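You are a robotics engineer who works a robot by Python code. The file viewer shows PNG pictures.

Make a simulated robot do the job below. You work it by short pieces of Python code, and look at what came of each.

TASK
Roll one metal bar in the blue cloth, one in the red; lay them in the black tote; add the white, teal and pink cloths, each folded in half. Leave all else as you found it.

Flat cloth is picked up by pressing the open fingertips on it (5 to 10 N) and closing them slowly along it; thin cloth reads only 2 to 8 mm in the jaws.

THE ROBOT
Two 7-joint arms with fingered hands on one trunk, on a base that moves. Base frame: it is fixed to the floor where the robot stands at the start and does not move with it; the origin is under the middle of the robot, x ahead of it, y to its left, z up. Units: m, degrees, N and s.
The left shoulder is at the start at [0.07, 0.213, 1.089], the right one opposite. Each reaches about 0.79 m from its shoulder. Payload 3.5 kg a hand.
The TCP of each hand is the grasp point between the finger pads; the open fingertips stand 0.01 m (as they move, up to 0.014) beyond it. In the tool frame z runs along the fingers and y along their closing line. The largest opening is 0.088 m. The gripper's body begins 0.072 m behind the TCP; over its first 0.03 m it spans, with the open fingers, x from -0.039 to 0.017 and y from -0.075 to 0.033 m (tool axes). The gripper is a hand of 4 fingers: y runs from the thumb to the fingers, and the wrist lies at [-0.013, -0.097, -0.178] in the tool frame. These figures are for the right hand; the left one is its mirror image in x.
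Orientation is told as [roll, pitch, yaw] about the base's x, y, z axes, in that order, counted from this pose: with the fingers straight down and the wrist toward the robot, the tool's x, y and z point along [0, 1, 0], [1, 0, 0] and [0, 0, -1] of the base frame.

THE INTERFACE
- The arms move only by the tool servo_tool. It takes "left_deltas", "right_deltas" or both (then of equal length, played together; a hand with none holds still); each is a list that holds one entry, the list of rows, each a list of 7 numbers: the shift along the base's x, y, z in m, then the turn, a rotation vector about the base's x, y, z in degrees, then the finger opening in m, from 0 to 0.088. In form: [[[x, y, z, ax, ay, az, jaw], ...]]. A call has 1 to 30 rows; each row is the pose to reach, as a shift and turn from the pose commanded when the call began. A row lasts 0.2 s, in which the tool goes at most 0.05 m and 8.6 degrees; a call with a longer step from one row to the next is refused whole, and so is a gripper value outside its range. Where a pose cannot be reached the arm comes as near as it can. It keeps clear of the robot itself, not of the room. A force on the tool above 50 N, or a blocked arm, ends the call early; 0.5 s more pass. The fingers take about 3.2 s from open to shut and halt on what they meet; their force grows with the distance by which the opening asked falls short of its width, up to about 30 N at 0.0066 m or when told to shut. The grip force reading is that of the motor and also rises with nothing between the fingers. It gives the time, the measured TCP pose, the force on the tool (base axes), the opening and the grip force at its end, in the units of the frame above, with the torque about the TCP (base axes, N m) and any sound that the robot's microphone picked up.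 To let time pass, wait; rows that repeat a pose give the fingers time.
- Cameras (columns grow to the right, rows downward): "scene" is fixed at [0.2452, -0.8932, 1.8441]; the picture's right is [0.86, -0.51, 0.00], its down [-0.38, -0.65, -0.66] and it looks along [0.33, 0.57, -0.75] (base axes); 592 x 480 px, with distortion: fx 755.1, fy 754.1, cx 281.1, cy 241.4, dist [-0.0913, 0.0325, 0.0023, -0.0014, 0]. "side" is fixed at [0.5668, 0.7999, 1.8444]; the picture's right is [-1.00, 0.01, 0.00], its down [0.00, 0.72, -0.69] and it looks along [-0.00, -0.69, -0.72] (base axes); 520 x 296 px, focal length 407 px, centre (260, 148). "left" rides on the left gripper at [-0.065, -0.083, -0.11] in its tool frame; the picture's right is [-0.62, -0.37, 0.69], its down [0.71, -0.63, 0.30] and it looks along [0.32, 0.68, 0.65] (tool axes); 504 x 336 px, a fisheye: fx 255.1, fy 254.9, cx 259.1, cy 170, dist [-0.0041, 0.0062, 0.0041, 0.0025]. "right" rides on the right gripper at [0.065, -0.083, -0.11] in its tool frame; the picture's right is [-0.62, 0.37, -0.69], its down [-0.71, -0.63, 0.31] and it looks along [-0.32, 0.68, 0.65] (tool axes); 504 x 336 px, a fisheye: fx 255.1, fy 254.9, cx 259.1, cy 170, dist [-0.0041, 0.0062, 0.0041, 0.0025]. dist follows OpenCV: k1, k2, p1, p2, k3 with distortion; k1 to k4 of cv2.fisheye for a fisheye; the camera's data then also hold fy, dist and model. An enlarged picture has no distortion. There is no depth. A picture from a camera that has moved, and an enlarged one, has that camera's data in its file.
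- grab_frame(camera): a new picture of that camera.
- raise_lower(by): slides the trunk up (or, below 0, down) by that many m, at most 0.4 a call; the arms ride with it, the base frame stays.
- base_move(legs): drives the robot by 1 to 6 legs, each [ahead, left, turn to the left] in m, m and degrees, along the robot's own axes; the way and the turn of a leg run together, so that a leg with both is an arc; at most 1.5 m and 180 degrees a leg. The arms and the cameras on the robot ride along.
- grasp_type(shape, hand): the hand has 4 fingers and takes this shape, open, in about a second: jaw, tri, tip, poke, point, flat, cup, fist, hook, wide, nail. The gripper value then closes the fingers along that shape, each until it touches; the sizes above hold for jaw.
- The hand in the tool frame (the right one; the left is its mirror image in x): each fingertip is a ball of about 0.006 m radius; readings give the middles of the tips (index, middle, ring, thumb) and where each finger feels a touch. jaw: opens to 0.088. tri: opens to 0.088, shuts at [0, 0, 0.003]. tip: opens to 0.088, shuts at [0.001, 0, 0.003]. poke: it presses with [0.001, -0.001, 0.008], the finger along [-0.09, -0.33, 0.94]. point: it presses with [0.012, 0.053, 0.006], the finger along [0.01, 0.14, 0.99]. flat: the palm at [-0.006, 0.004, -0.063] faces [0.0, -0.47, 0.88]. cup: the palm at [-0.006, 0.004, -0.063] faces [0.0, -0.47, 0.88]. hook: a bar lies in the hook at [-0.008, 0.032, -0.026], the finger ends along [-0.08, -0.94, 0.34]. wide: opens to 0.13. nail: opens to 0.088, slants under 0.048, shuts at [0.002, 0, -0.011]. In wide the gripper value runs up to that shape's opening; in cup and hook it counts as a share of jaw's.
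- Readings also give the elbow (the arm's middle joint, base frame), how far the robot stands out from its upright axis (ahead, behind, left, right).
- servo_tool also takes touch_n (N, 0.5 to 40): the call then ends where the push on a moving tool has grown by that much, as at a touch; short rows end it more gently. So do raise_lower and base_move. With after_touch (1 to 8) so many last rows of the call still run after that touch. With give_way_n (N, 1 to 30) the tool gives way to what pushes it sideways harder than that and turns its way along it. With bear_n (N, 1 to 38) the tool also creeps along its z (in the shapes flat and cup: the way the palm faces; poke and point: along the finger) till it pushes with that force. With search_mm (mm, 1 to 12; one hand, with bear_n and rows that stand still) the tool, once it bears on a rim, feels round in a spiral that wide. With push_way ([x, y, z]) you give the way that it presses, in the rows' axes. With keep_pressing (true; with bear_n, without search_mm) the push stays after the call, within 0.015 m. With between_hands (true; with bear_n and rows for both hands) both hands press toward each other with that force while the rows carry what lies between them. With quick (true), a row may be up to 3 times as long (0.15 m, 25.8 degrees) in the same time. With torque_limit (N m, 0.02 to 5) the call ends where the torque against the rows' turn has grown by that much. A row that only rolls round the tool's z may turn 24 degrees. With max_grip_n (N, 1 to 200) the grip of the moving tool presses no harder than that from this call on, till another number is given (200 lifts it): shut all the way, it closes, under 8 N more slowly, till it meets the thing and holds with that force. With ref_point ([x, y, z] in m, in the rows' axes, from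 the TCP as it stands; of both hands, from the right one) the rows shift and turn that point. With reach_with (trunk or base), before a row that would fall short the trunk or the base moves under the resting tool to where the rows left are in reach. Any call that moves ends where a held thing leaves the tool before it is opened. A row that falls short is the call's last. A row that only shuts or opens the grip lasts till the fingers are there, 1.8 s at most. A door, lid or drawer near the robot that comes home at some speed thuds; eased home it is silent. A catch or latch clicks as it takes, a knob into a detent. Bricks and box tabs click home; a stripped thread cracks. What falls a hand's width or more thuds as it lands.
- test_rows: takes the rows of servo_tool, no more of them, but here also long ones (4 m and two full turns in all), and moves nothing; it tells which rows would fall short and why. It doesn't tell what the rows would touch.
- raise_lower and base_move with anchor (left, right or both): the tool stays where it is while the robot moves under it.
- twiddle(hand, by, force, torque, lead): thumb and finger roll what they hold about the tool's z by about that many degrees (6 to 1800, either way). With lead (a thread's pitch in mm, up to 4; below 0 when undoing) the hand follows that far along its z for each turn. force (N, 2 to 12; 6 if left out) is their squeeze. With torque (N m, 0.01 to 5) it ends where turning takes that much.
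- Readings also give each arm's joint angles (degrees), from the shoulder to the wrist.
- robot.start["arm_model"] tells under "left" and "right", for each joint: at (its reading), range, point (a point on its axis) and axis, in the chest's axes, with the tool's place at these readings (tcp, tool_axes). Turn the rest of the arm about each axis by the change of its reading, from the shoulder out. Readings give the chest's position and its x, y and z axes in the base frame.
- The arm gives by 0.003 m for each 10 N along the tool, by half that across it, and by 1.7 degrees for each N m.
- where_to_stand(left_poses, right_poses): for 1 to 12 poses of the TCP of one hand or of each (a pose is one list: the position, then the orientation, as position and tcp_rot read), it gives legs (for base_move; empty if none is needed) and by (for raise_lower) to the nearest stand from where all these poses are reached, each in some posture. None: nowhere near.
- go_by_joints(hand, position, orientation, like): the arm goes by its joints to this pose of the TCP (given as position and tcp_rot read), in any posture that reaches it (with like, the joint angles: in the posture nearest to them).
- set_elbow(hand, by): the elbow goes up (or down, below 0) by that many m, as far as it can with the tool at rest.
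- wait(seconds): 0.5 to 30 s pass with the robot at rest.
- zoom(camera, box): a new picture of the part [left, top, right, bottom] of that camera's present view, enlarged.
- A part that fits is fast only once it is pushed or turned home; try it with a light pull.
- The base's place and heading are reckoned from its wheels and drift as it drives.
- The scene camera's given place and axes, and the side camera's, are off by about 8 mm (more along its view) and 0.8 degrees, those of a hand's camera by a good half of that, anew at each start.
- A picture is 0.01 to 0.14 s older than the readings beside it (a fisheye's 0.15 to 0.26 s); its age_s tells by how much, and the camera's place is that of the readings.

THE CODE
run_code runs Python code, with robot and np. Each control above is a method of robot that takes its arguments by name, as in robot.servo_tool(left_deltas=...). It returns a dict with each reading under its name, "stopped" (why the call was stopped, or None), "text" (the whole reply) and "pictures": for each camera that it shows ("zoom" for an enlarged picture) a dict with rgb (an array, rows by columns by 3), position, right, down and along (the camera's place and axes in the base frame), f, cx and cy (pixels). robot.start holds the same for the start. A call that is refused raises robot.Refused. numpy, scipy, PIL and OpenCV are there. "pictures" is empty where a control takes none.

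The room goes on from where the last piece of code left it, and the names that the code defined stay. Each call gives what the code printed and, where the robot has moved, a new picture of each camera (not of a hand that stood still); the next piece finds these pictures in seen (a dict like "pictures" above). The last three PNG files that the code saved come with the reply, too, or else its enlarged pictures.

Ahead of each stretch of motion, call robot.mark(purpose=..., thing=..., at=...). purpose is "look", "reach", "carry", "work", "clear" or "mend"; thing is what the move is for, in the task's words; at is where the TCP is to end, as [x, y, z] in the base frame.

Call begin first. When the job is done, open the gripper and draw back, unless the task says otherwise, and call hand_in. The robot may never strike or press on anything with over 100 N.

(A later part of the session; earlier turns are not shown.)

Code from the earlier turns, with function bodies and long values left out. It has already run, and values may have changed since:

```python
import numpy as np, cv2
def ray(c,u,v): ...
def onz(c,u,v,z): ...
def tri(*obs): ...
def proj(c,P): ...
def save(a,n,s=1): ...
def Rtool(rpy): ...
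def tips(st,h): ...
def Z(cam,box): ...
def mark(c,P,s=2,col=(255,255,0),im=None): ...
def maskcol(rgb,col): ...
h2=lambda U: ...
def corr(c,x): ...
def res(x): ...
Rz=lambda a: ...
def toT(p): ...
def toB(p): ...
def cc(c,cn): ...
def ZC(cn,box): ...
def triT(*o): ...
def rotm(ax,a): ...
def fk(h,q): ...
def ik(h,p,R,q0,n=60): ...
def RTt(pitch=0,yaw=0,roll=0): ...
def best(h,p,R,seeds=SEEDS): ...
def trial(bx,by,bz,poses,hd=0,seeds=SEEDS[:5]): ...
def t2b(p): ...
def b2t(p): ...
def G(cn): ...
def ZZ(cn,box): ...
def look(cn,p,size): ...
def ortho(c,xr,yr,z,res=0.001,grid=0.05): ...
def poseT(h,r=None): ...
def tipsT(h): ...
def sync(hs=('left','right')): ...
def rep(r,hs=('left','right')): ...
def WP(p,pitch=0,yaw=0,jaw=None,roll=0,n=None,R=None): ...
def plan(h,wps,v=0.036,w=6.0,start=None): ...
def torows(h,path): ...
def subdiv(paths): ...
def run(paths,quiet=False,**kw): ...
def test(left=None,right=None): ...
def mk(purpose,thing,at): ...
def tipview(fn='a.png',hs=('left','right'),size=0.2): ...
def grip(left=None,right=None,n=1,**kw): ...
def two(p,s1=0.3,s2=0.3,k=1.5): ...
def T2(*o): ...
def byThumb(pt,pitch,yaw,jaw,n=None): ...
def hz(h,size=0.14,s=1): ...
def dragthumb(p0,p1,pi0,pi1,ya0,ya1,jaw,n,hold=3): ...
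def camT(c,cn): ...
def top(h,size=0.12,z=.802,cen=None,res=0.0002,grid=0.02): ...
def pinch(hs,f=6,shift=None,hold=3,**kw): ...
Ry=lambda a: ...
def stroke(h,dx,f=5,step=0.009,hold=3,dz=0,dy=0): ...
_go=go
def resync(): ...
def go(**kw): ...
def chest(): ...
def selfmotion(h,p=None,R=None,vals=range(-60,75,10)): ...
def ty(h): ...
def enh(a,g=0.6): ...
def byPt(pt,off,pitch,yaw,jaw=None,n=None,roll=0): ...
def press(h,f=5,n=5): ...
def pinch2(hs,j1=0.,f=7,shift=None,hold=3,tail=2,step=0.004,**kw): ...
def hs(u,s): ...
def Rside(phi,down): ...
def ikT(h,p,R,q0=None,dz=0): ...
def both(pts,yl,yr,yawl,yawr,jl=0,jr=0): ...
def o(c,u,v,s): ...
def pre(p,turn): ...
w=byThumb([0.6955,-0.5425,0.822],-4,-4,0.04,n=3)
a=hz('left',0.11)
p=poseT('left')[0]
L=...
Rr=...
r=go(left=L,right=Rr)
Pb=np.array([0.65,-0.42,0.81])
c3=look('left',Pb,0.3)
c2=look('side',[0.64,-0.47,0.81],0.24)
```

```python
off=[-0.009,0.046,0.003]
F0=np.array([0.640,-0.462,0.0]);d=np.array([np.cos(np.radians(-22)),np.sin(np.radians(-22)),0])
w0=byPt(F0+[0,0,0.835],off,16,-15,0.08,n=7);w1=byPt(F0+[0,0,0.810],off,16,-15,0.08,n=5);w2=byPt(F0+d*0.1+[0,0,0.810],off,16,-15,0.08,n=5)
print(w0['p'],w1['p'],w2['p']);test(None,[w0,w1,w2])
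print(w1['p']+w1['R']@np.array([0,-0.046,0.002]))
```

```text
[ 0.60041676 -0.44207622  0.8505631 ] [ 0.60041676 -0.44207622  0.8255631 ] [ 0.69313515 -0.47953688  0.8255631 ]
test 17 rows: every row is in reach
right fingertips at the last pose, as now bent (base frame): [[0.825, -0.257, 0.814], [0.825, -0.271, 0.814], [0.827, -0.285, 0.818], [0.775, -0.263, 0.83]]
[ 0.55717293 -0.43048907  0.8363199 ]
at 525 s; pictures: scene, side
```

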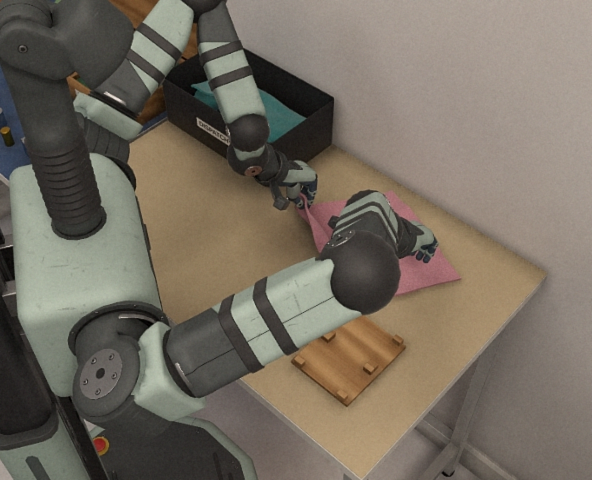

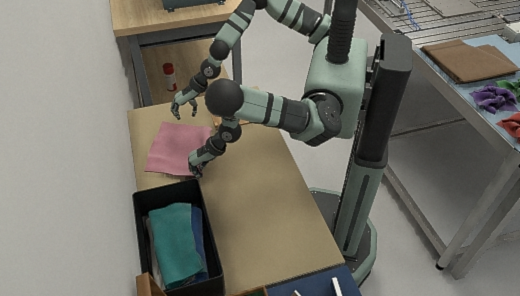

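```python
L=[WP([0.70,-0.262,0.836],-1,-32,0,n=5)]
Rr=[WP([0.64,-0.465,0.868],9,-9,0.065,n=5),dict(w0,n=3)]
test(L,Rr)
mk('mend','pink cloth',w2['p'])
r=go(left=L,right=Rr)
r=go(right=[w1],touch_n=2.5)
print(tipsT('right'))
a=hz('right',0.16)
sync(['right'])
r=stroke('right',0.06*d[0],f=3,step=0.009,hold=2,dy=0.06*d[1])
save(np.hstack([a,hz('right',0.16)]),'a.png',1.4)
save(look('side',[0.7,-0.45,0.82],0.4)['rgb'],'c.png',2)
```

```text
test 8 rows: every row is in reach
left fingertips at the last pose, as now bent (base frame): [[0.751, -0.062, 0.828], [0.749, -0.044, 0.83], [0.749, -0.032, 0.832], [0.743, -0.055, 0.832]]
right fingertips at the last pose, as now bent (base frame): [[0.725, -0.247, 0.839], [0.726, -0.261, 0.839], [0.727, -0.275, 0.843], [0.676, -0.253, 0.855]]
t 526.6 stopped: None
  left [ 0.7003 -0.2621  0.8364] rpy [ -0.4  -0.6 -32.2] F [-0.6 -0.5 -0.8] M [0.02, -0.11, 0.05] w 0.0 gf 30.1 q [137.  54.  26. 137.  39.  32. -28.]
  right [ 0.6008 -0.4416  0.8507] rpy [ -0.4  15.9 -15.3] F [ 0.4 -0.5  0.5] M [0.06, 0.09, 0.02] w 0.081 gf 0.0 q [121.  -2.  60. 105.  53.  -1.   1.]
   > left joints allow a turn about the tool's z of: [190.0, -230.0]
   > right joints allow a turn about the tool's z of: [40.0, -170.0]
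   > stops so far: 2
t 528.4 stopped: stopped in row 5 (right hand): the force on the tool changed by as much as was asked; the commanded pose now lies on the row's line, as far along as the tool got
  right [ 0.6011 -0.4413  0.8286] rpy [ -0.4  15.7 -15.3] F [ 0.3 -0.4  3. ] M [-0.04, -0.01, -0.02] w 0.0803 gf 0.1 q [118.  -4.  58. 104.  52.   2.   2.]
   > right joints allow a turn about the tool's z of: [40.0, -170.0]
   > stops so far: 2
   > stopped in row 5 (right hand): the force on the tool changed by as much as was asked; the commanded pose now lies on the row's line, as far along as the tool got
[[ 0.64144086 -0.44749137  0.81239608]
 [ 0.64024981 -0.4618761   0.81331314]
 [ 0.63780788 -0.47590705  0.81625754]
 [ 0.55719995 -0.42878035  0.83945873]]
t 530.7 stopped: None
  right [ 0.653  -0.4622  0.8234] rpy [ -0.   15.8 -15. ] F [-4.3  3.4  6.9] M [-0.08, -0.06, 0.02] w 0.079 gf 0.0 q [115.  -6.  54.  89.  48.  -5.  -8.]
   > right joints allow a turn about the tool's z of: [30.0, -120.0]
   > stops so far: 2
at 531 s; pictures: scene, right, left, side, a.png, c.png
```

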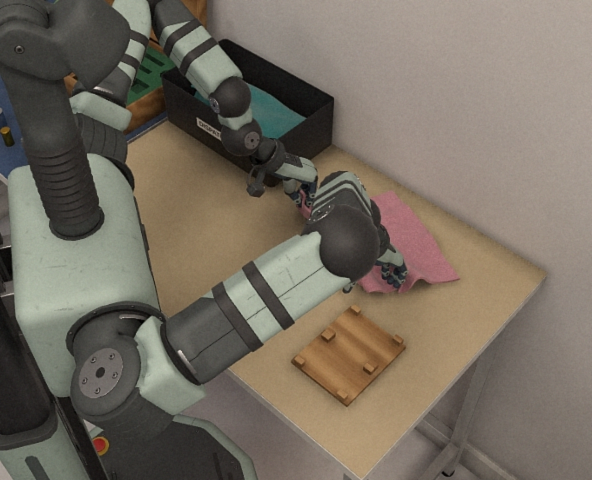

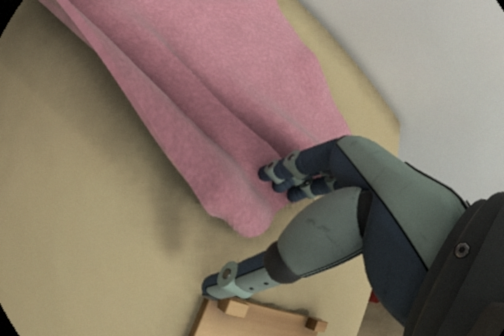

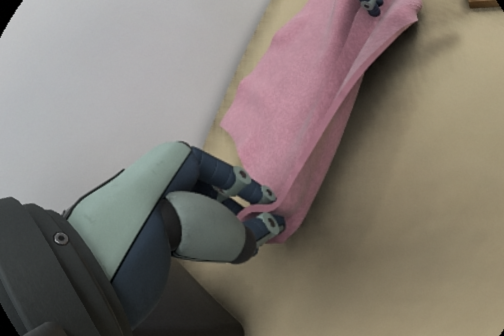

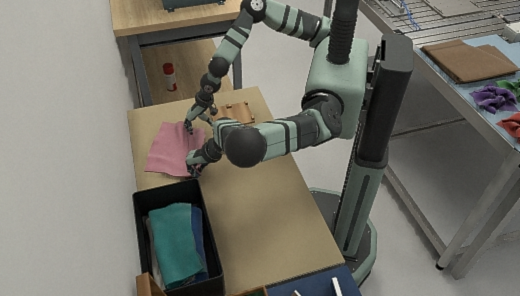

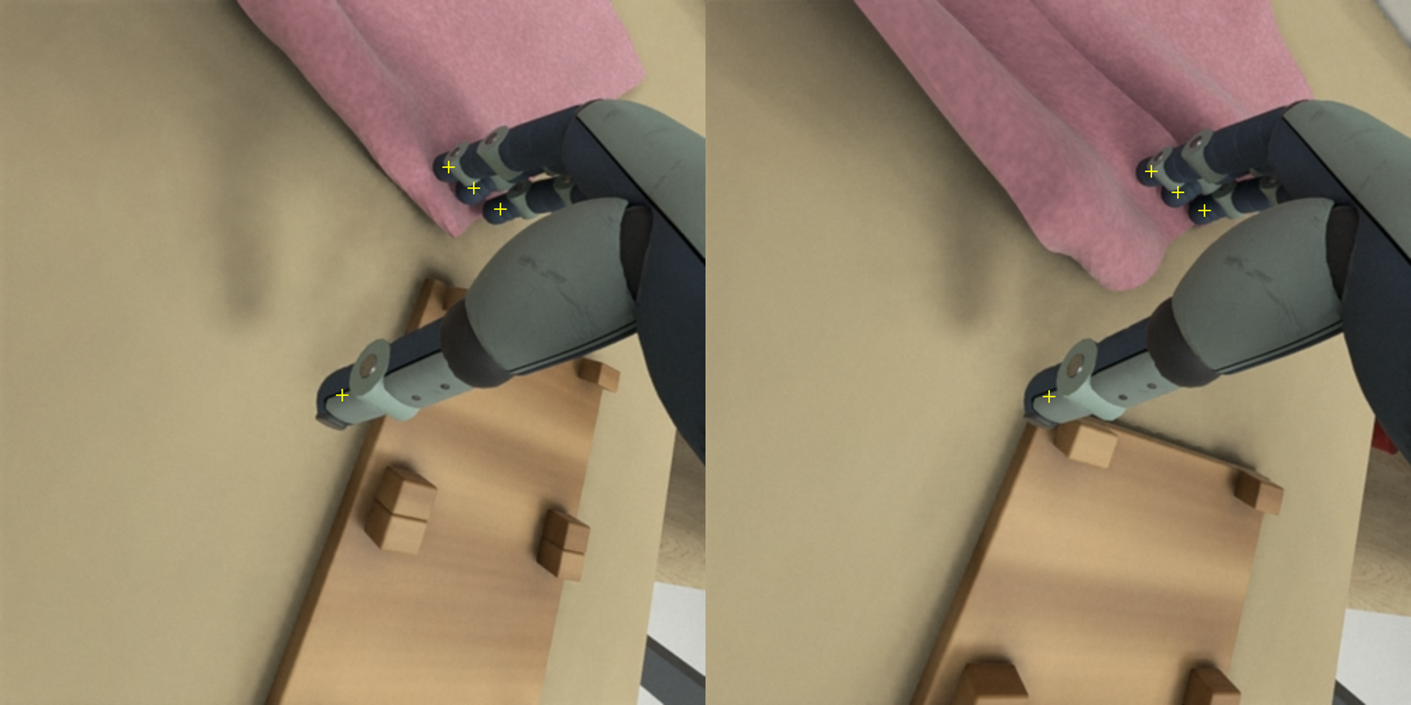

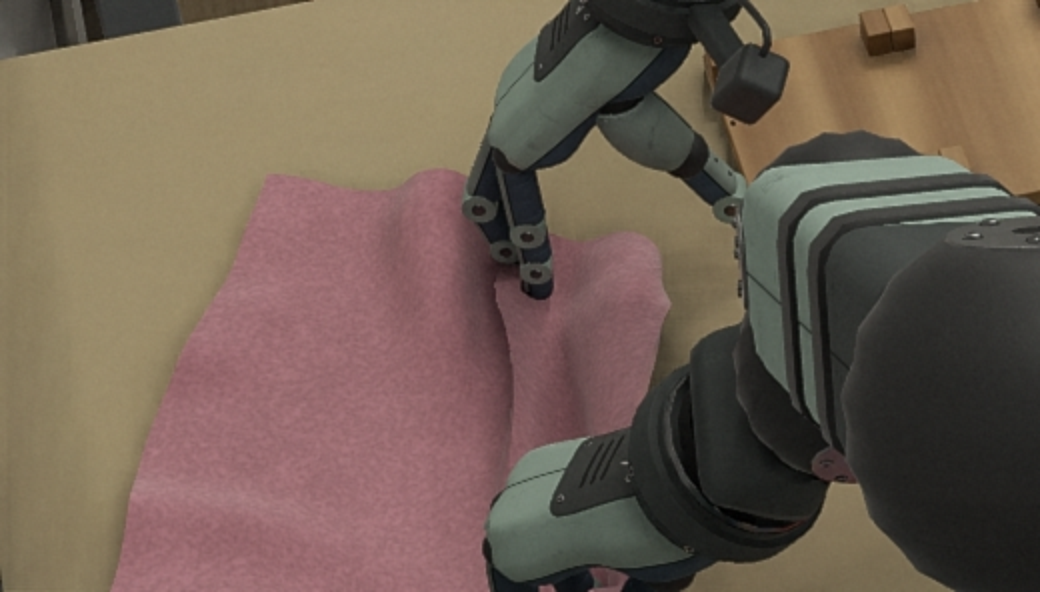

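```python
r=stroke('right',0.045*d[0],f=3,step=0.009,hold=0,dy=0.045*d[1])
save(hz('right',0.18),'a.png',1.7)
save(look('side',[0.7,-0.45,0.82],0.4)['rgb'],'c.png',2)
save(look('scene',[0.7,-0.48,0.82],0.25)['rgb'],'b.png',1.5)
```

```text
t 532.5 stopped: None
  right [ 0.694  -0.4758  0.8235] rpy [  0.3  15.8 -14.4] F [-8.3  7.3 11.7] M [0.05, -0.18, 0.2] w 0.0777 gf 0.1 q [112.  -9.  51.  75.  46. -11. -15.]
   > right joints allow a turn about the tool's z of: [20.0, -90.0]
   > stops so far: 2
at 533 s; pictures: scene, right, side, a.png, c.png, b.png
```

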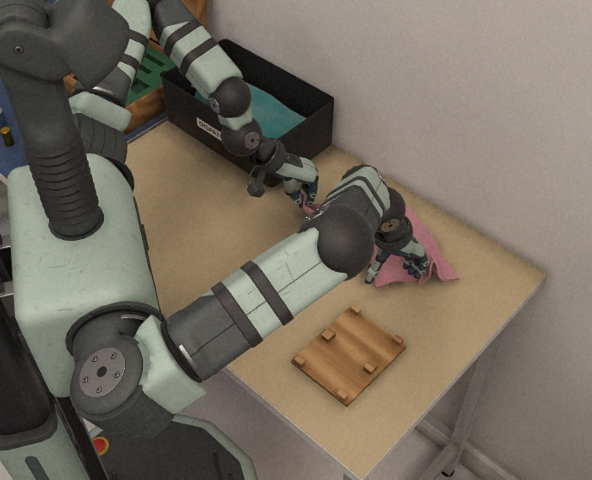

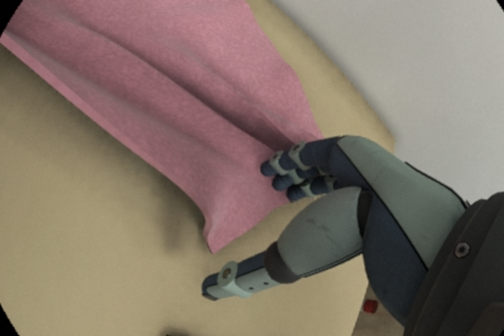

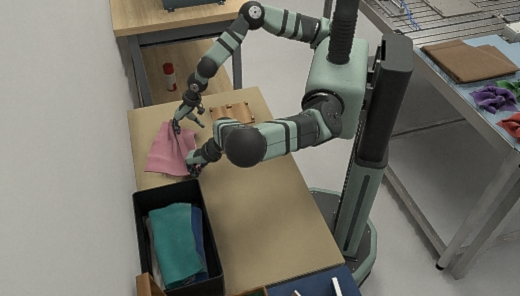

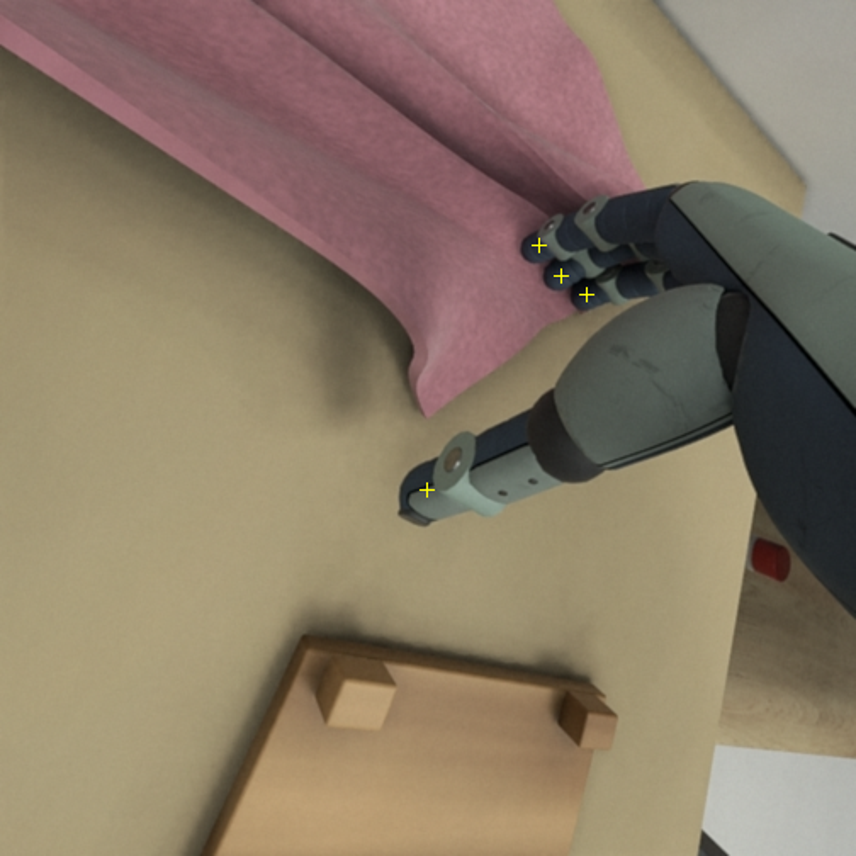

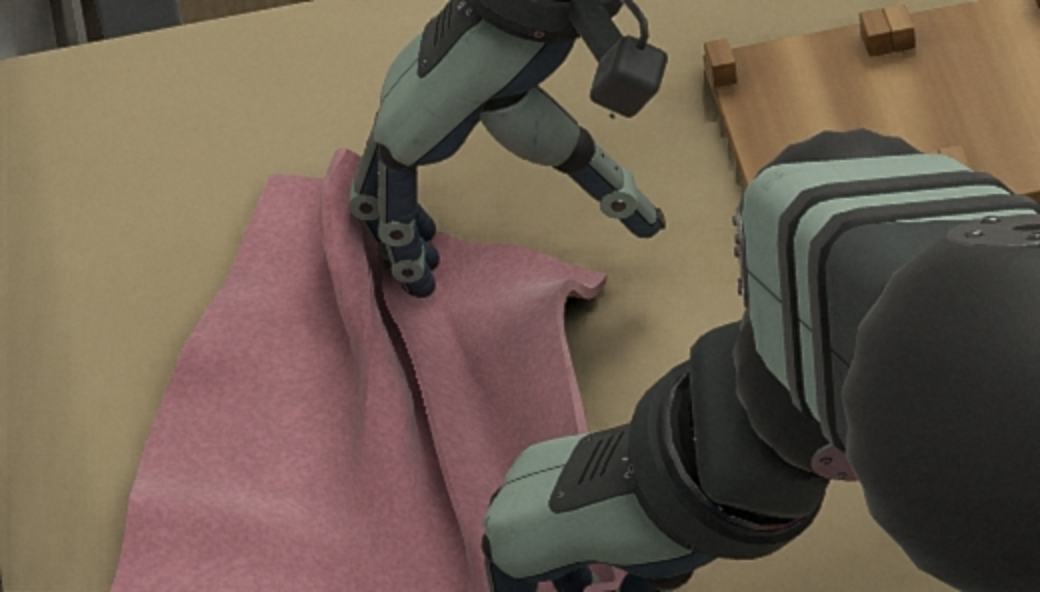

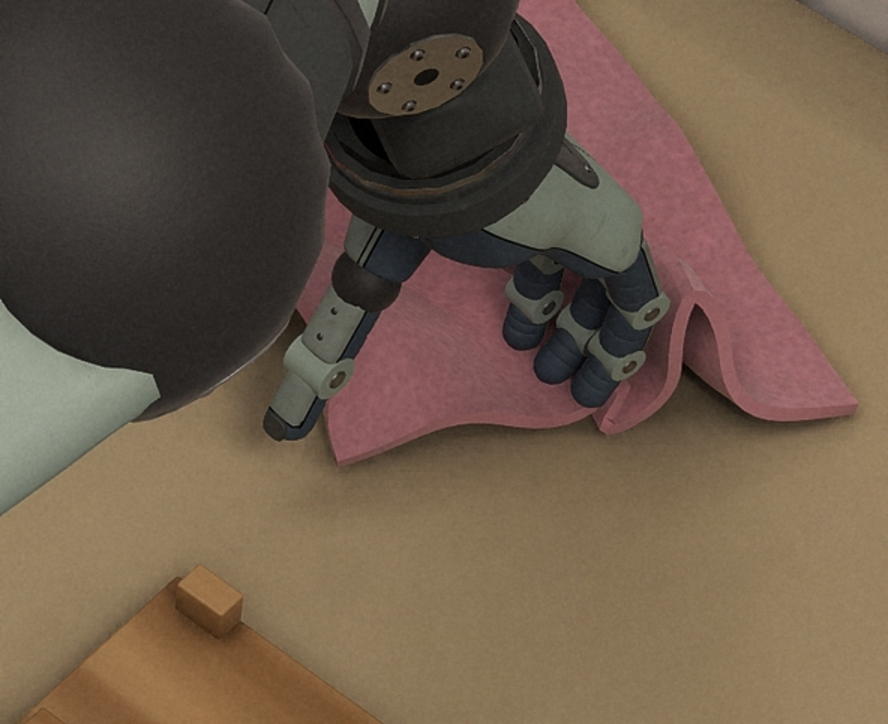

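```python
p_,_=poseT('right');c1=look('right',tipsT('right')[3]*0.5+p_*0.5,0.18);c2=look('side',[0.7,-0.45,0.82],0.4);c4=look('scene',[0.7,-0.48,0.82],0.25)
print('B',tri(o(c1,428,415,1.7),o(c2,605,277,2),o(c4,338,464,1.5)))
print('arch',tri(o(c1,411,335,1.7),o(c2,570,286,2)))
print('edge',tri(o(c1,215,185,1.7),o(c2,578,410,2)))
print(tipsT('right'))
save(np.hstack([ortho(c1,[0.63,0.77],[-0.54,-0.4],0.806,res=0.00025,grid=0.02)[:559,:559],ortho(c2,[0.63,0.77],[-0.54,-0.4],0.806,res=0.00025,grid=0.02)[:559,:559]]),'a.png')
```

```text
B (array([ 0.666 , -0.4726,  0.8008]), [0.0012, 0.0011, 0.0012])
arch (array([ 0.6824, -0.4444,  0.8285]), [0.0002, 0.0002])
edge (array([ 0.6918, -0.3862,  0.8219]), [0.0008, 0.0008])
[[ 0.73696044 -0.48062315  0.80862521]
 [ 0.73288646 -0.49536616  0.80727003]
 [ 0.73174746 -0.50820439  0.81024703]
 [ 0.65013681 -0.465043    0.83379476]]
at 533 s; pictures: a.png
```

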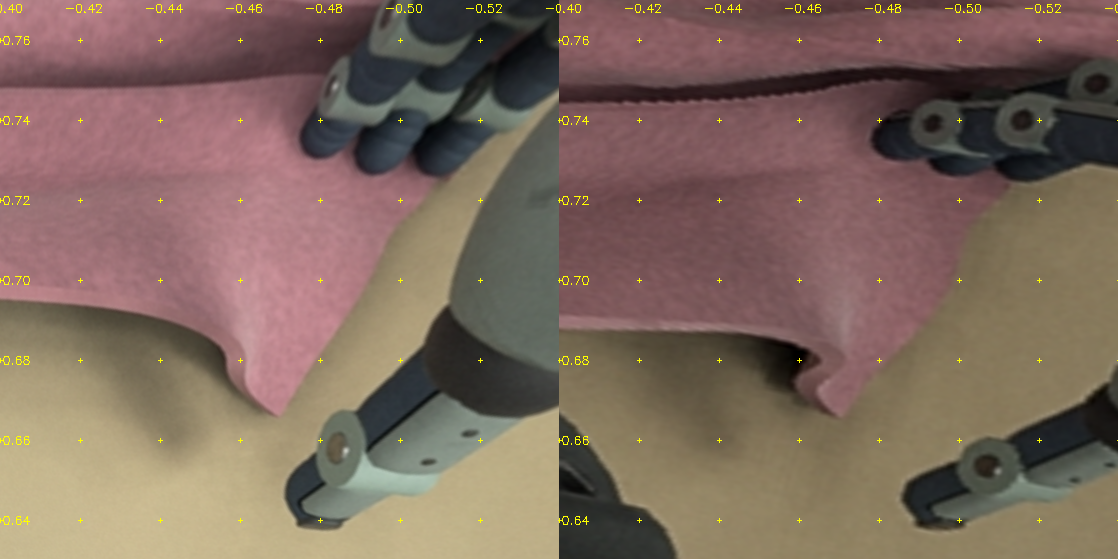

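```python
p,R=poseT('right');sync(['right'])
w=byThumb([0.664,-0.442,0.816],-3,-20,0.046,n=5)
mk('reach','pink cloth',w['p']-[0,0,0.008])
path=[WP(p+[-0.004,0.0,0.014],15,-15,0.074,n=2),WP(w['p']+[-0.002,0,0.014],3,-19,0.052,n=4),dict(w,n=2)]
test(None,path)
r=_go(right=path)
r=go(right=[WP(w['p']-[0,0,0.014],R=w['R'],jaw=0.046,n=4)],touch_n=3)
print(tipsT('right'))
save(hz('right',0.12),'a.png',1.7)
save(look('side',[0.69,-0.455,0.82],0.24)['rgb'],'c.png',2)
```

```text
test 8 rows: every row is in reach
right fingertips at the last pose, as now bent (base frame): [[0.839, -0.238, 0.814], [0.838, -0.253, 0.814], [0.839, -0.266, 0.817], [0.748, -0.238, 0.811]]
t 534.7 stopped: None
  right [ 0.6927 -0.4562  0.8156] rpy [ -0.2  -2.6 -20.3] F [-0.  -0.4  1.3] M [0.02, 0.05, 0.01] w 0.0434 gf 21.0 q [114. -12.  51.  92.  49.  17.   5.]
   > right joints allow a turn about the tool's z of: [20.0, -140.0]
   > stops so far: 2
t 535.5 stopped: stopped in row 1 (right hand): the held thing left the tool; the commanded pose is now the measured one
  right [ 0.6923 -0.4554  0.8145] rpy [ -0.3  -2.6 -20.3] F [0.6 0.2 1.1] M [-0.06, 0.08, -0.03] w 0.0399 gf 0.1 q [114. -12.  51.  92.  49.  17.   5.]
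   > right joints allow a turn about the tool's z of: [20.0, -140.0]
   > stops so far: 2
   > stopped in row 1 (right hand): the held thing left the tool; the commanded pose is now the measured one
[[ 0.71882965 -0.46062599  0.81228771]
 [ 0.71708384 -0.47479883  0.8128098 ]
 [ 0.7103219  -0.48656518  0.81628098]
 [ 0.6672563  -0.44612643  0.81108657]]
at 536 s; pictures: scene, right, side, a.png, c.png
```

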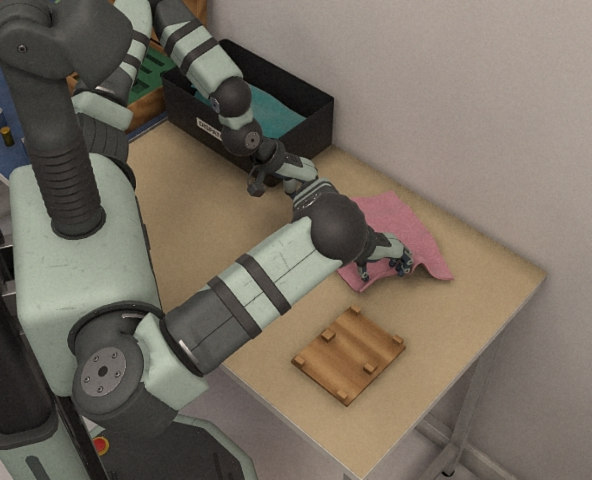

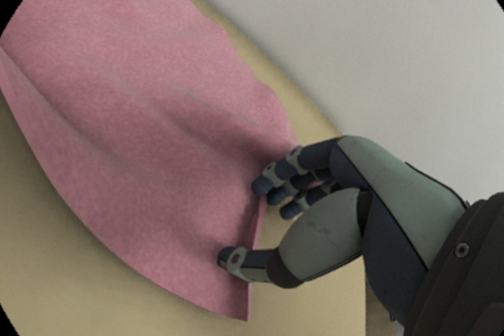

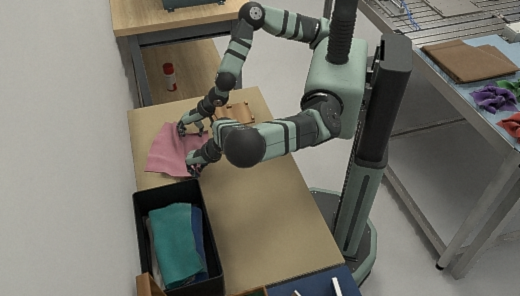

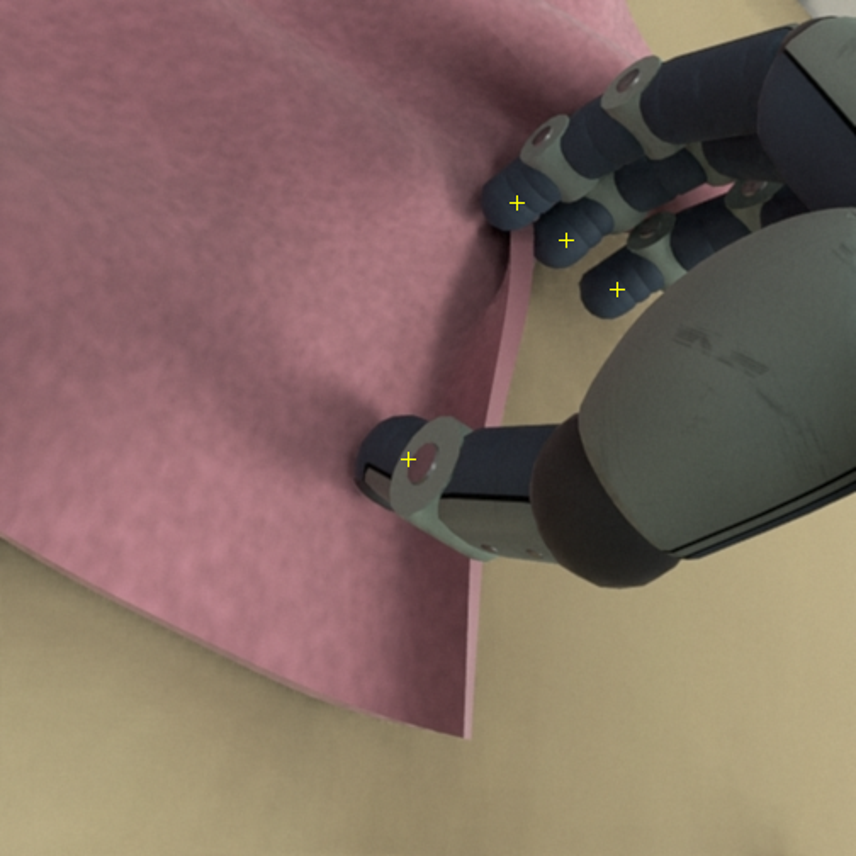

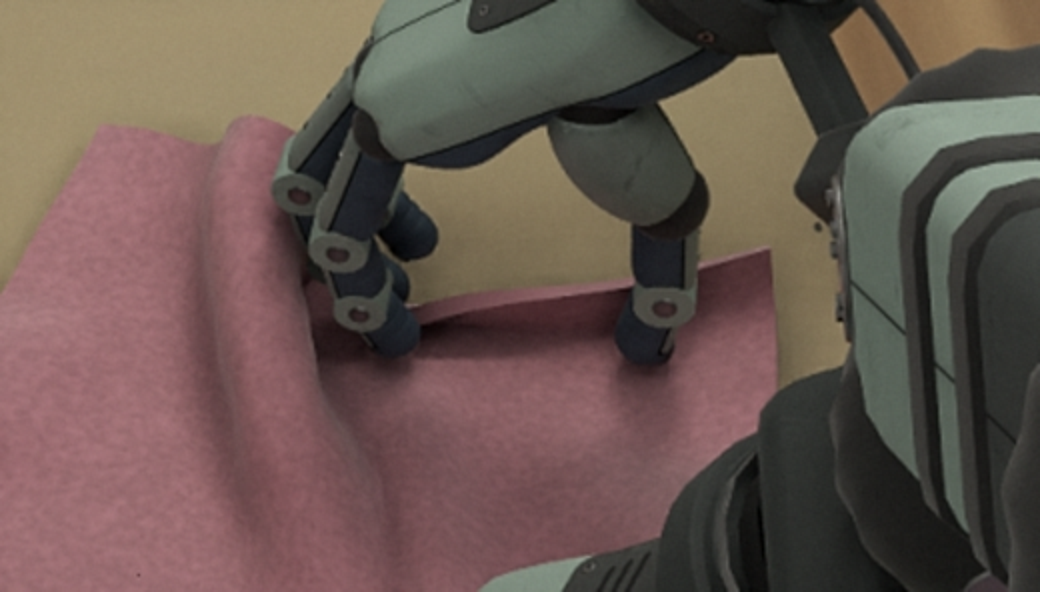

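```python
sync(['right']);p,R=poseT('right')
mk('mend','pink cloth',p+[-0.02,0,0.04])
r=go(right=[WP(p+[0,0,0.025],-3,-20,0.046,n=3),WP(p+[-0.02,0.003,0.042],-3,-16,0.042,n=2)])
save(top('right',0.16,cen=[0.67,-0.44,0.8],z=0.803,res=0.00025),'a.png')
save(look('side',[0.67,-0.455,0.82],0.28)['rgb'],'b.png',2)
save(look('scene',[0.68,-0.46,0.82],0.25)['rgb'],'c.png',1.5)
```

```text
t 537.2 stopped: None
  right [ 0.6725 -0.4527  0.8561] rpy [ -0.1  -3.  -16.2] F [ 0.5 -0.   0. ] M [0.01, 0.07, 0.01] w 0.0416 gf 0.1 q [121.  -8.  54. 101.  49.  16.   4.]
   > right joints allow a turn about the tool's z of: [30.0, -160.0]
   > stops so far: 2
at 537 s; pictures: scene, right, side, a.png, b.png, c.png
```

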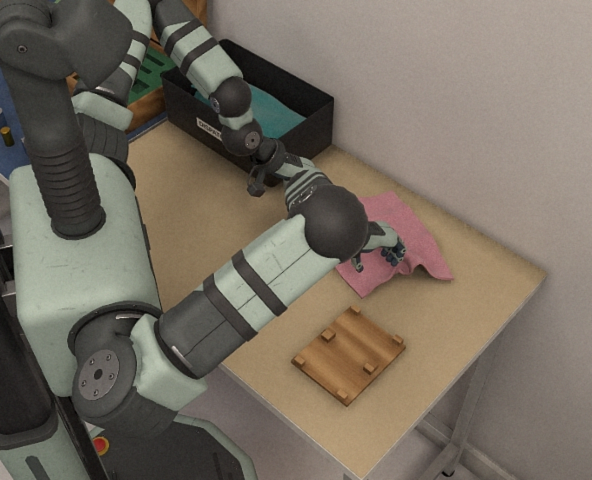

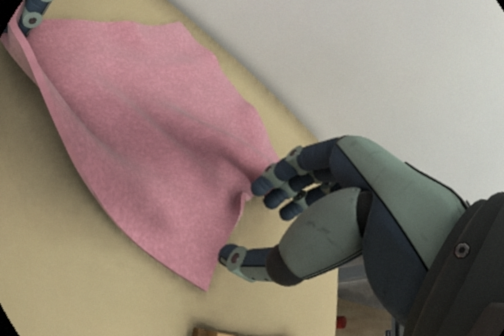

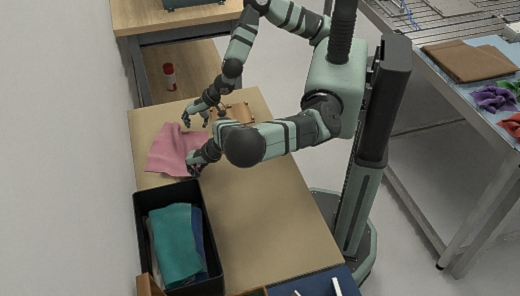

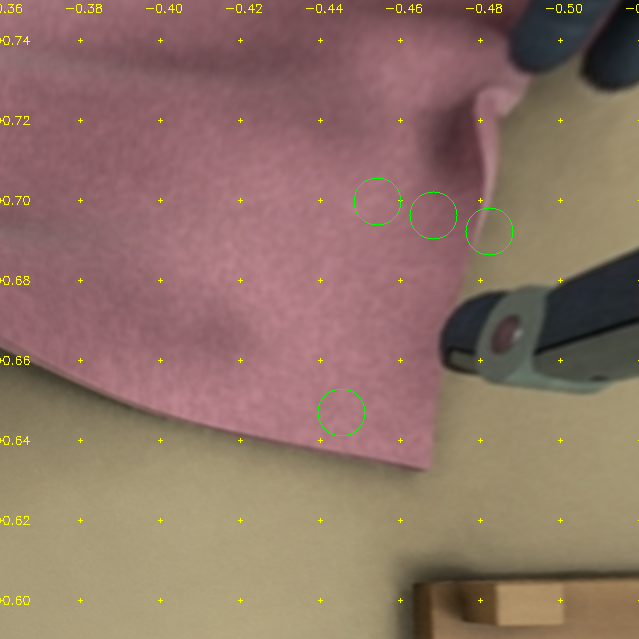

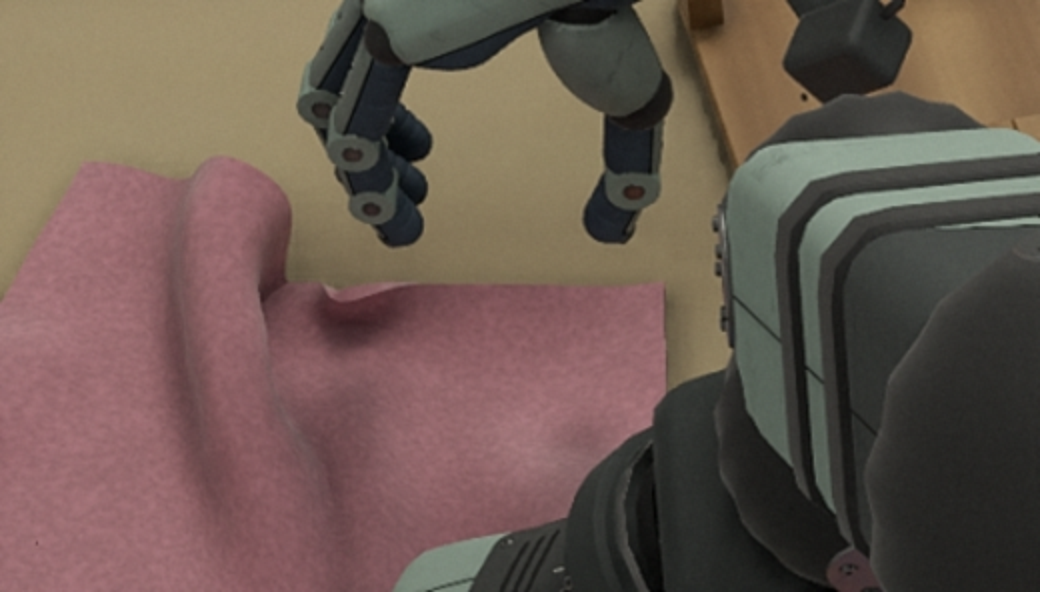

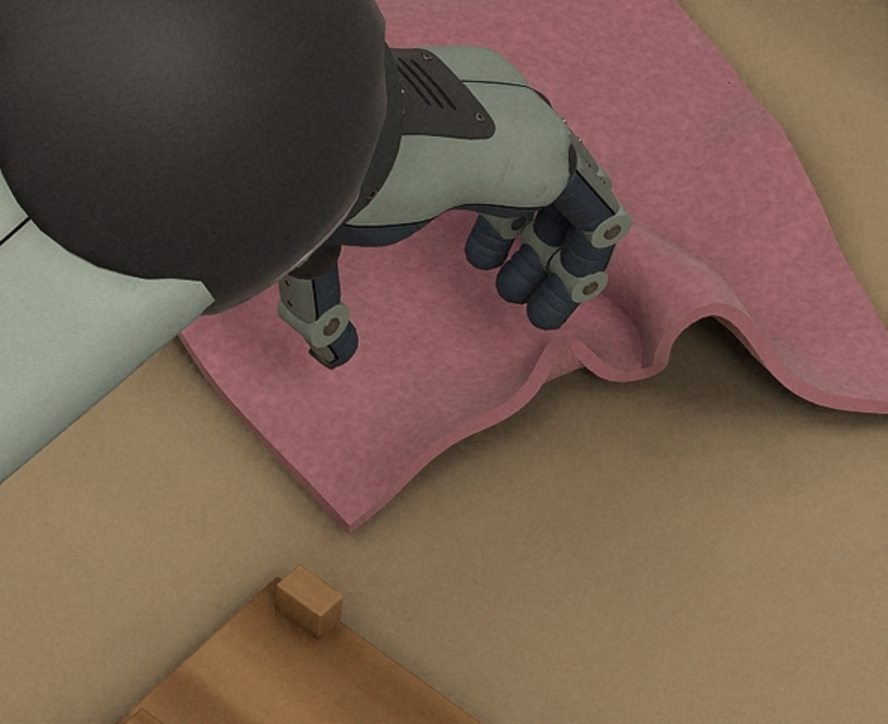

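```python
w=byThumb([0.627,-0.447,0.82],-4,-10,0.04,n=4)
mk('reach','pink cloth',w['p']-[0,0,0.012])
path=[WP(w['p']+[0.002,0,0.018],-4,-11,0.04,n=2),dict(w,n=2)]
test(None,path)
r=go(right=path)
r=go(right=[WP(w['p']-[0,0,0.017],R=w['R'],jaw=0.04,n=5)],touch_n=3)
print(tipsT('right'))
a=hz('right',0.11)
sync(['right'])
r=pinch2(['right'],0.016,7,hold=3,tail=1)
save(np.hstack([a,hz('right',0.11)]),'a.png',1.4)
save(look('scene',[0.65,-0.46,0.82],0.25)['rgb'],'c.png',1.5)
```

```text
test 4 rows: every row is in reach
right fingertips at the last pose, as now bent (base frame): [[0.78, -0.24, 0.822], [0.782, -0.254, 0.822], [0.783, -0.268, 0.825], [0.727, -0.251, 0.819]]
t 538.5 stopped: None
  right [ 0.6524 -0.4518  0.823 ] rpy [  0.1  -3.9 -10.3] F [0.6 0.2 0.5] M [-0.03, 0.1, -0.01] w 0.0406 gf 0.1 q [118.  -6.  51. 107.  42.  25.  -0.]
   > right joints allow a turn about the tool's z of: [40.0, -160.0]
   > stops so far: 2
t 540.2 stopped: stopped in row 5 (right hand): the force on the tool changed by as much as was asked; the commanded pose now lies on the row's line, as far along as the tool got
  right [ 0.6527 -0.451   0.811 ] rpy [  0.1  -3.9 -10.3] F [ 0.4 -0.3  1. ] M [-0.02, 0.06, -0.01] w 0.0403 gf 0.0 q [117.  -6.  50. 106.  42.  26.  -0.]
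   > right joints allow a turn about the tool's z of: [40.0, -160.0]
   > stops so far: 2
   > stopped in row 5 (right hand): the force on the tool changed by as much as was asked; the commanded pose now lies on the row's line, as far along as the tool got
[[ 0.6798555  -0.44987983  0.80991277]
 [ 0.67740056 -0.46447626  0.81000037]
 [ 0.67473953 -0.47843108  0.8132748 ]
 [ 0.62730226 -0.44622641  0.80753589]]
t 544.1 stopped: None
  right [ 0.6548 -0.4522  0.8098] rpy [  0.2  -4.5 -10.4] F [ 3.5 -0.7  8.8] M [-0.01, -0.07, -0.03] w 0.0142 gf 2.8 q [116.  -6.  49. 106.  41.  27.  -1.]
   > left_mean force: [-0.64, -0.96, -1.0]
   > right_mean force: [1.75, 0.0, 6.4]
   > right joints allow a turn about the tool's z of: [40.0, -160.0]
   > stops so far: 2
right [[0.005, 0.0136, 0.004], [-0.0095, 0.013, 0.002], [-0.0227, 0.0091, 0.0001], [0.0001, -0.0052, -0.0004]]
at 545 s; pictures: scene, right, side, a.png, c.png
```

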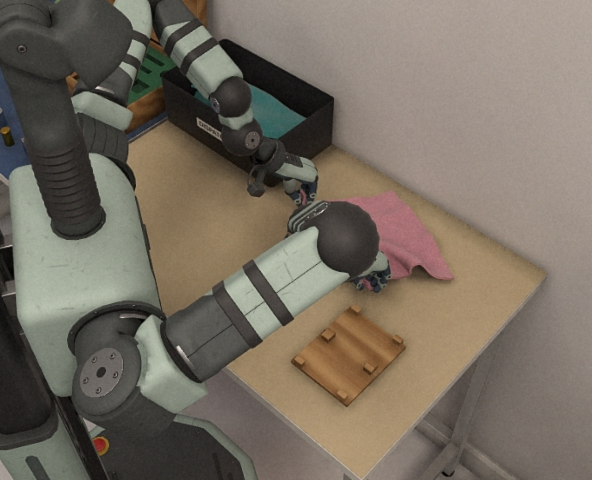

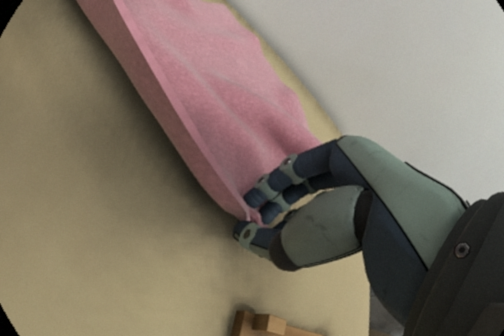

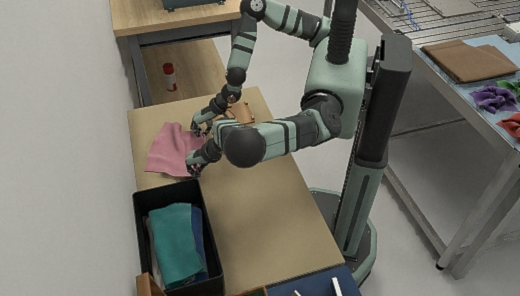

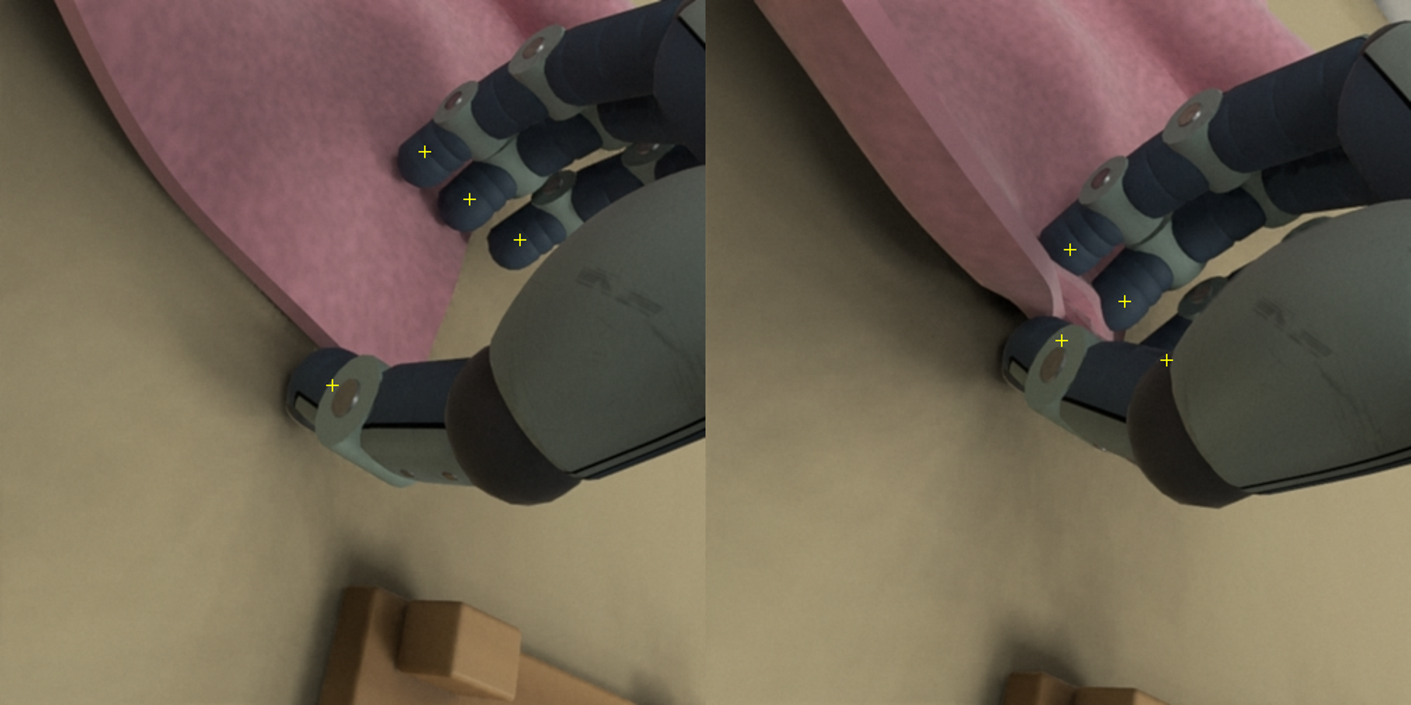

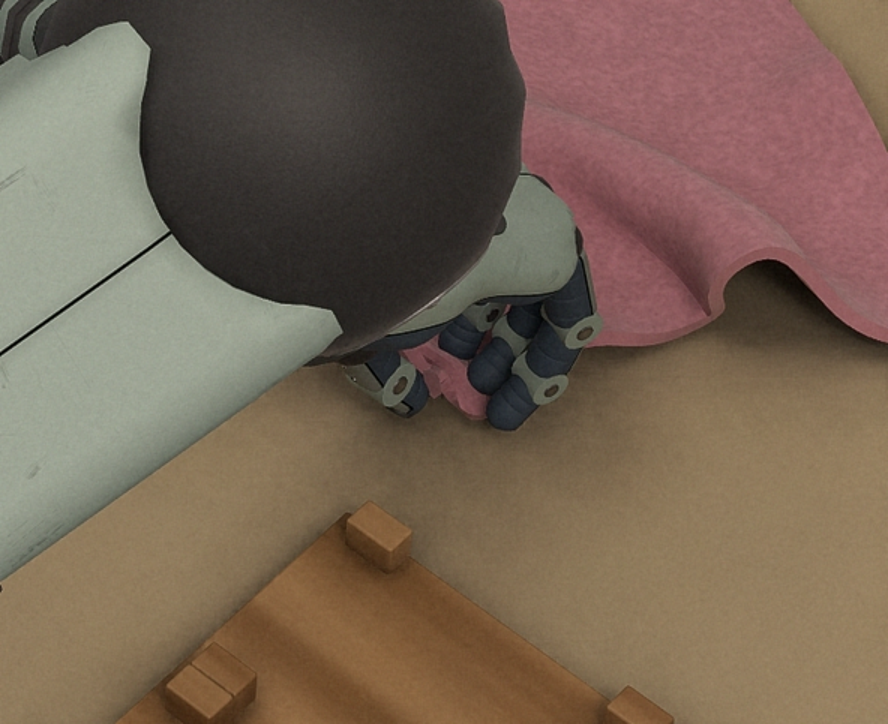

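```python
r=pinch2(['right'],0.0,7,hold=0,tail=3)
L=[WP([0.70,-0.263,0.85],-1,-32,0,n=2),WP([0.708,-0.266,0.90],-3,-33,0,n=2)]
Rr=[WP([0.657,-0.452,0.835],-4,-10,0,n=2),WP([0.657,-0.46,0.90],-4,-11,0,n=2)]
mk('work','pink cloth',[0.645,-0.482,1.2])
r=go(left=L,right=Rr)
print(r['left_fingertips'],r['right_fingertips'])
save(np.hstack([hz('left',0.11),hz('right',0.11)]),'a.png',1.4)
```

```text
t 546.6 stopped: None
  right [ 0.6553 -0.4528  0.8104] rpy [  0.1  -4.5 -10.1] F [ 3.2 -2.5  8.7] M [0.02, -0.05, 0.01] w 0.0046 gf 30.1 q [116.  -6.  49. 106.  41.  27.  -1.]
   > left_mean force: [-0.75, -1.13, -1.06]
   > right_mean force: [4.42, -0.11, 7.79]
   > right joints allow a turn about the tool's z of: [40.0, -160.0]
   > stops so far: 2
right [[0.0044, 0.0113, 0.0042], [-0.0096, 0.0093, 0.0033], [-0.0229, 0.0036, 0.0002], [-0.001, -0.0029, -0.0003]]
t 548.7 stopped: None
  left [ 0.7077 -0.2668  0.9008] rpy [ -0.2  -2.4 -33.2] F [-0.8 -0.5 -0.8] M [0.05, -0.13, 0.07] w 0.0 gf 30.0 q [151.  54.  27. 139.  46.  22. -24.]
  right [ 0.6535 -0.4588  0.8964] rpy [ -0.2  -3.5 -10.7] F [ 0.4 -0.1  0.1] M [0.0, 0.05, 0.01] w 0.0038 gf 29.5 q [129.  -2.  56. 109.  45.  14.  -0.]
   > left joints allow a turn about the tool's z of: [190.0, -230.0]
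   > right joints allow a turn about the tool's z of: [40.0, -180.0]
   > stops so far: 2
[[-0.0058, 0.0082, 0.0043], [0.0107, 0.002, 0.0031], [0.0236, -0.0011, 0.0], [-0.0017, 0.0013, 0.0002]] [[0.0056, 0.0117, 0.0042], [-0.0078, 0.0087, 0.0035], [-0.0224, 0.0027, -0.0004], [0.0006, -0.0041, 0.0018]]
at 549 s; pictures: scene, right, left, side, a.png
```

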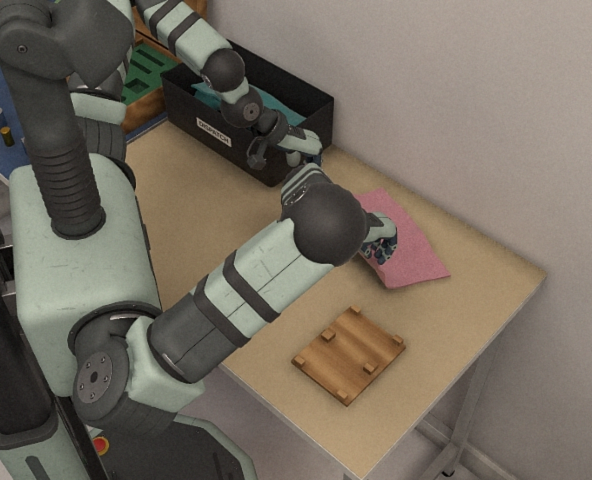

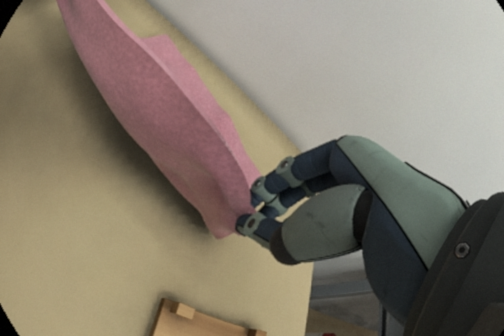

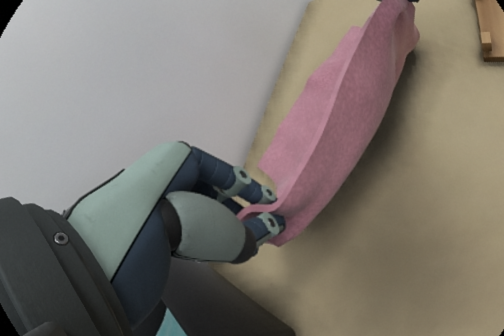

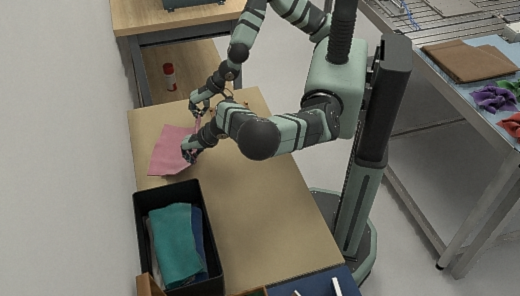

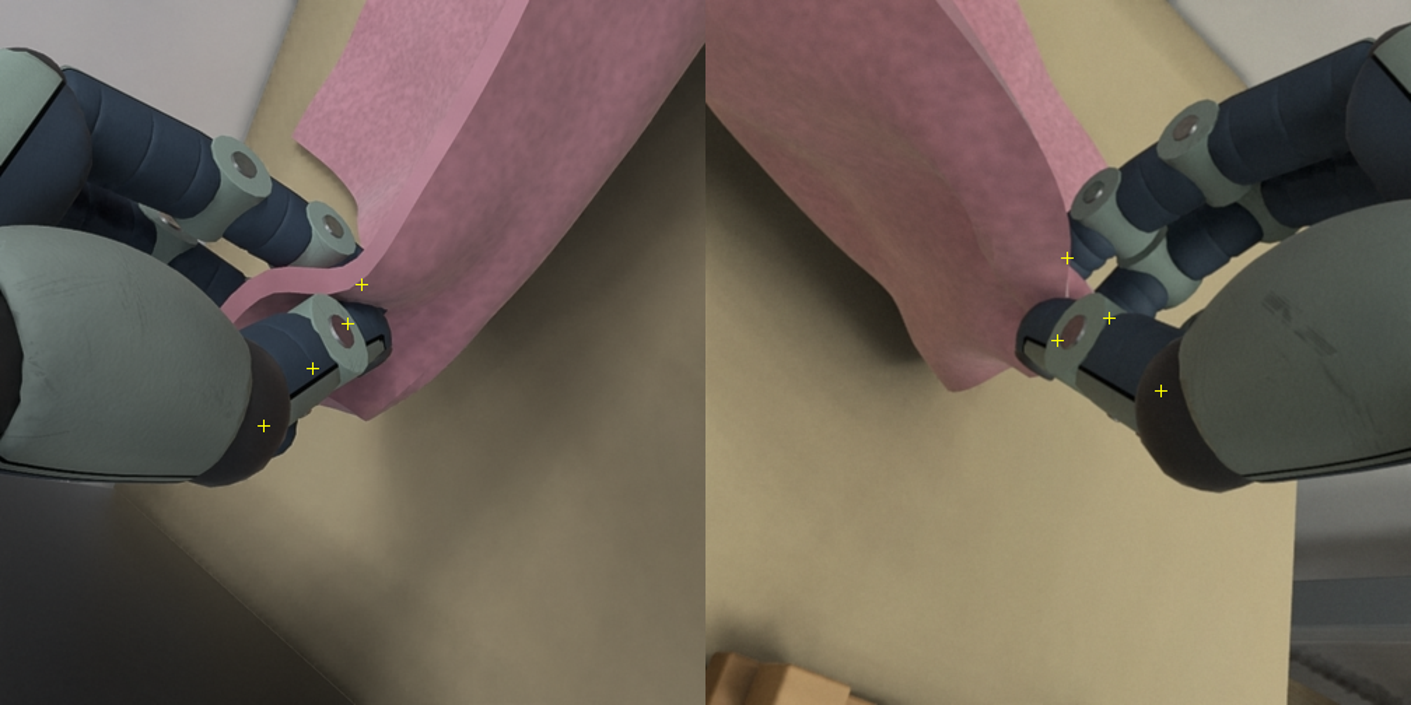

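```python
print(poseT('left'),poseT('right'))
```

```text
(array([ 0.70767369, -0.2667761 ,  0.9008    ]), array([[ 0.5476822 ,  0.83603033,  0.03312849],
       [ 0.83667918, -0.54708292, -0.02585028],
       [-0.00348759,  0.04187565, -0.99911674]])) (array([ 0.65350556, -0.45879907,  0.8964    ]), array([[ 0.18587488,  0.98078003,  0.05933861],
       [ 0.98256724, -0.18532031, -0.01476457],
       [-0.00348414,  0.06104854, -0.99812872]]))
at 549 s; pictures: none, as the robot has not moved
```

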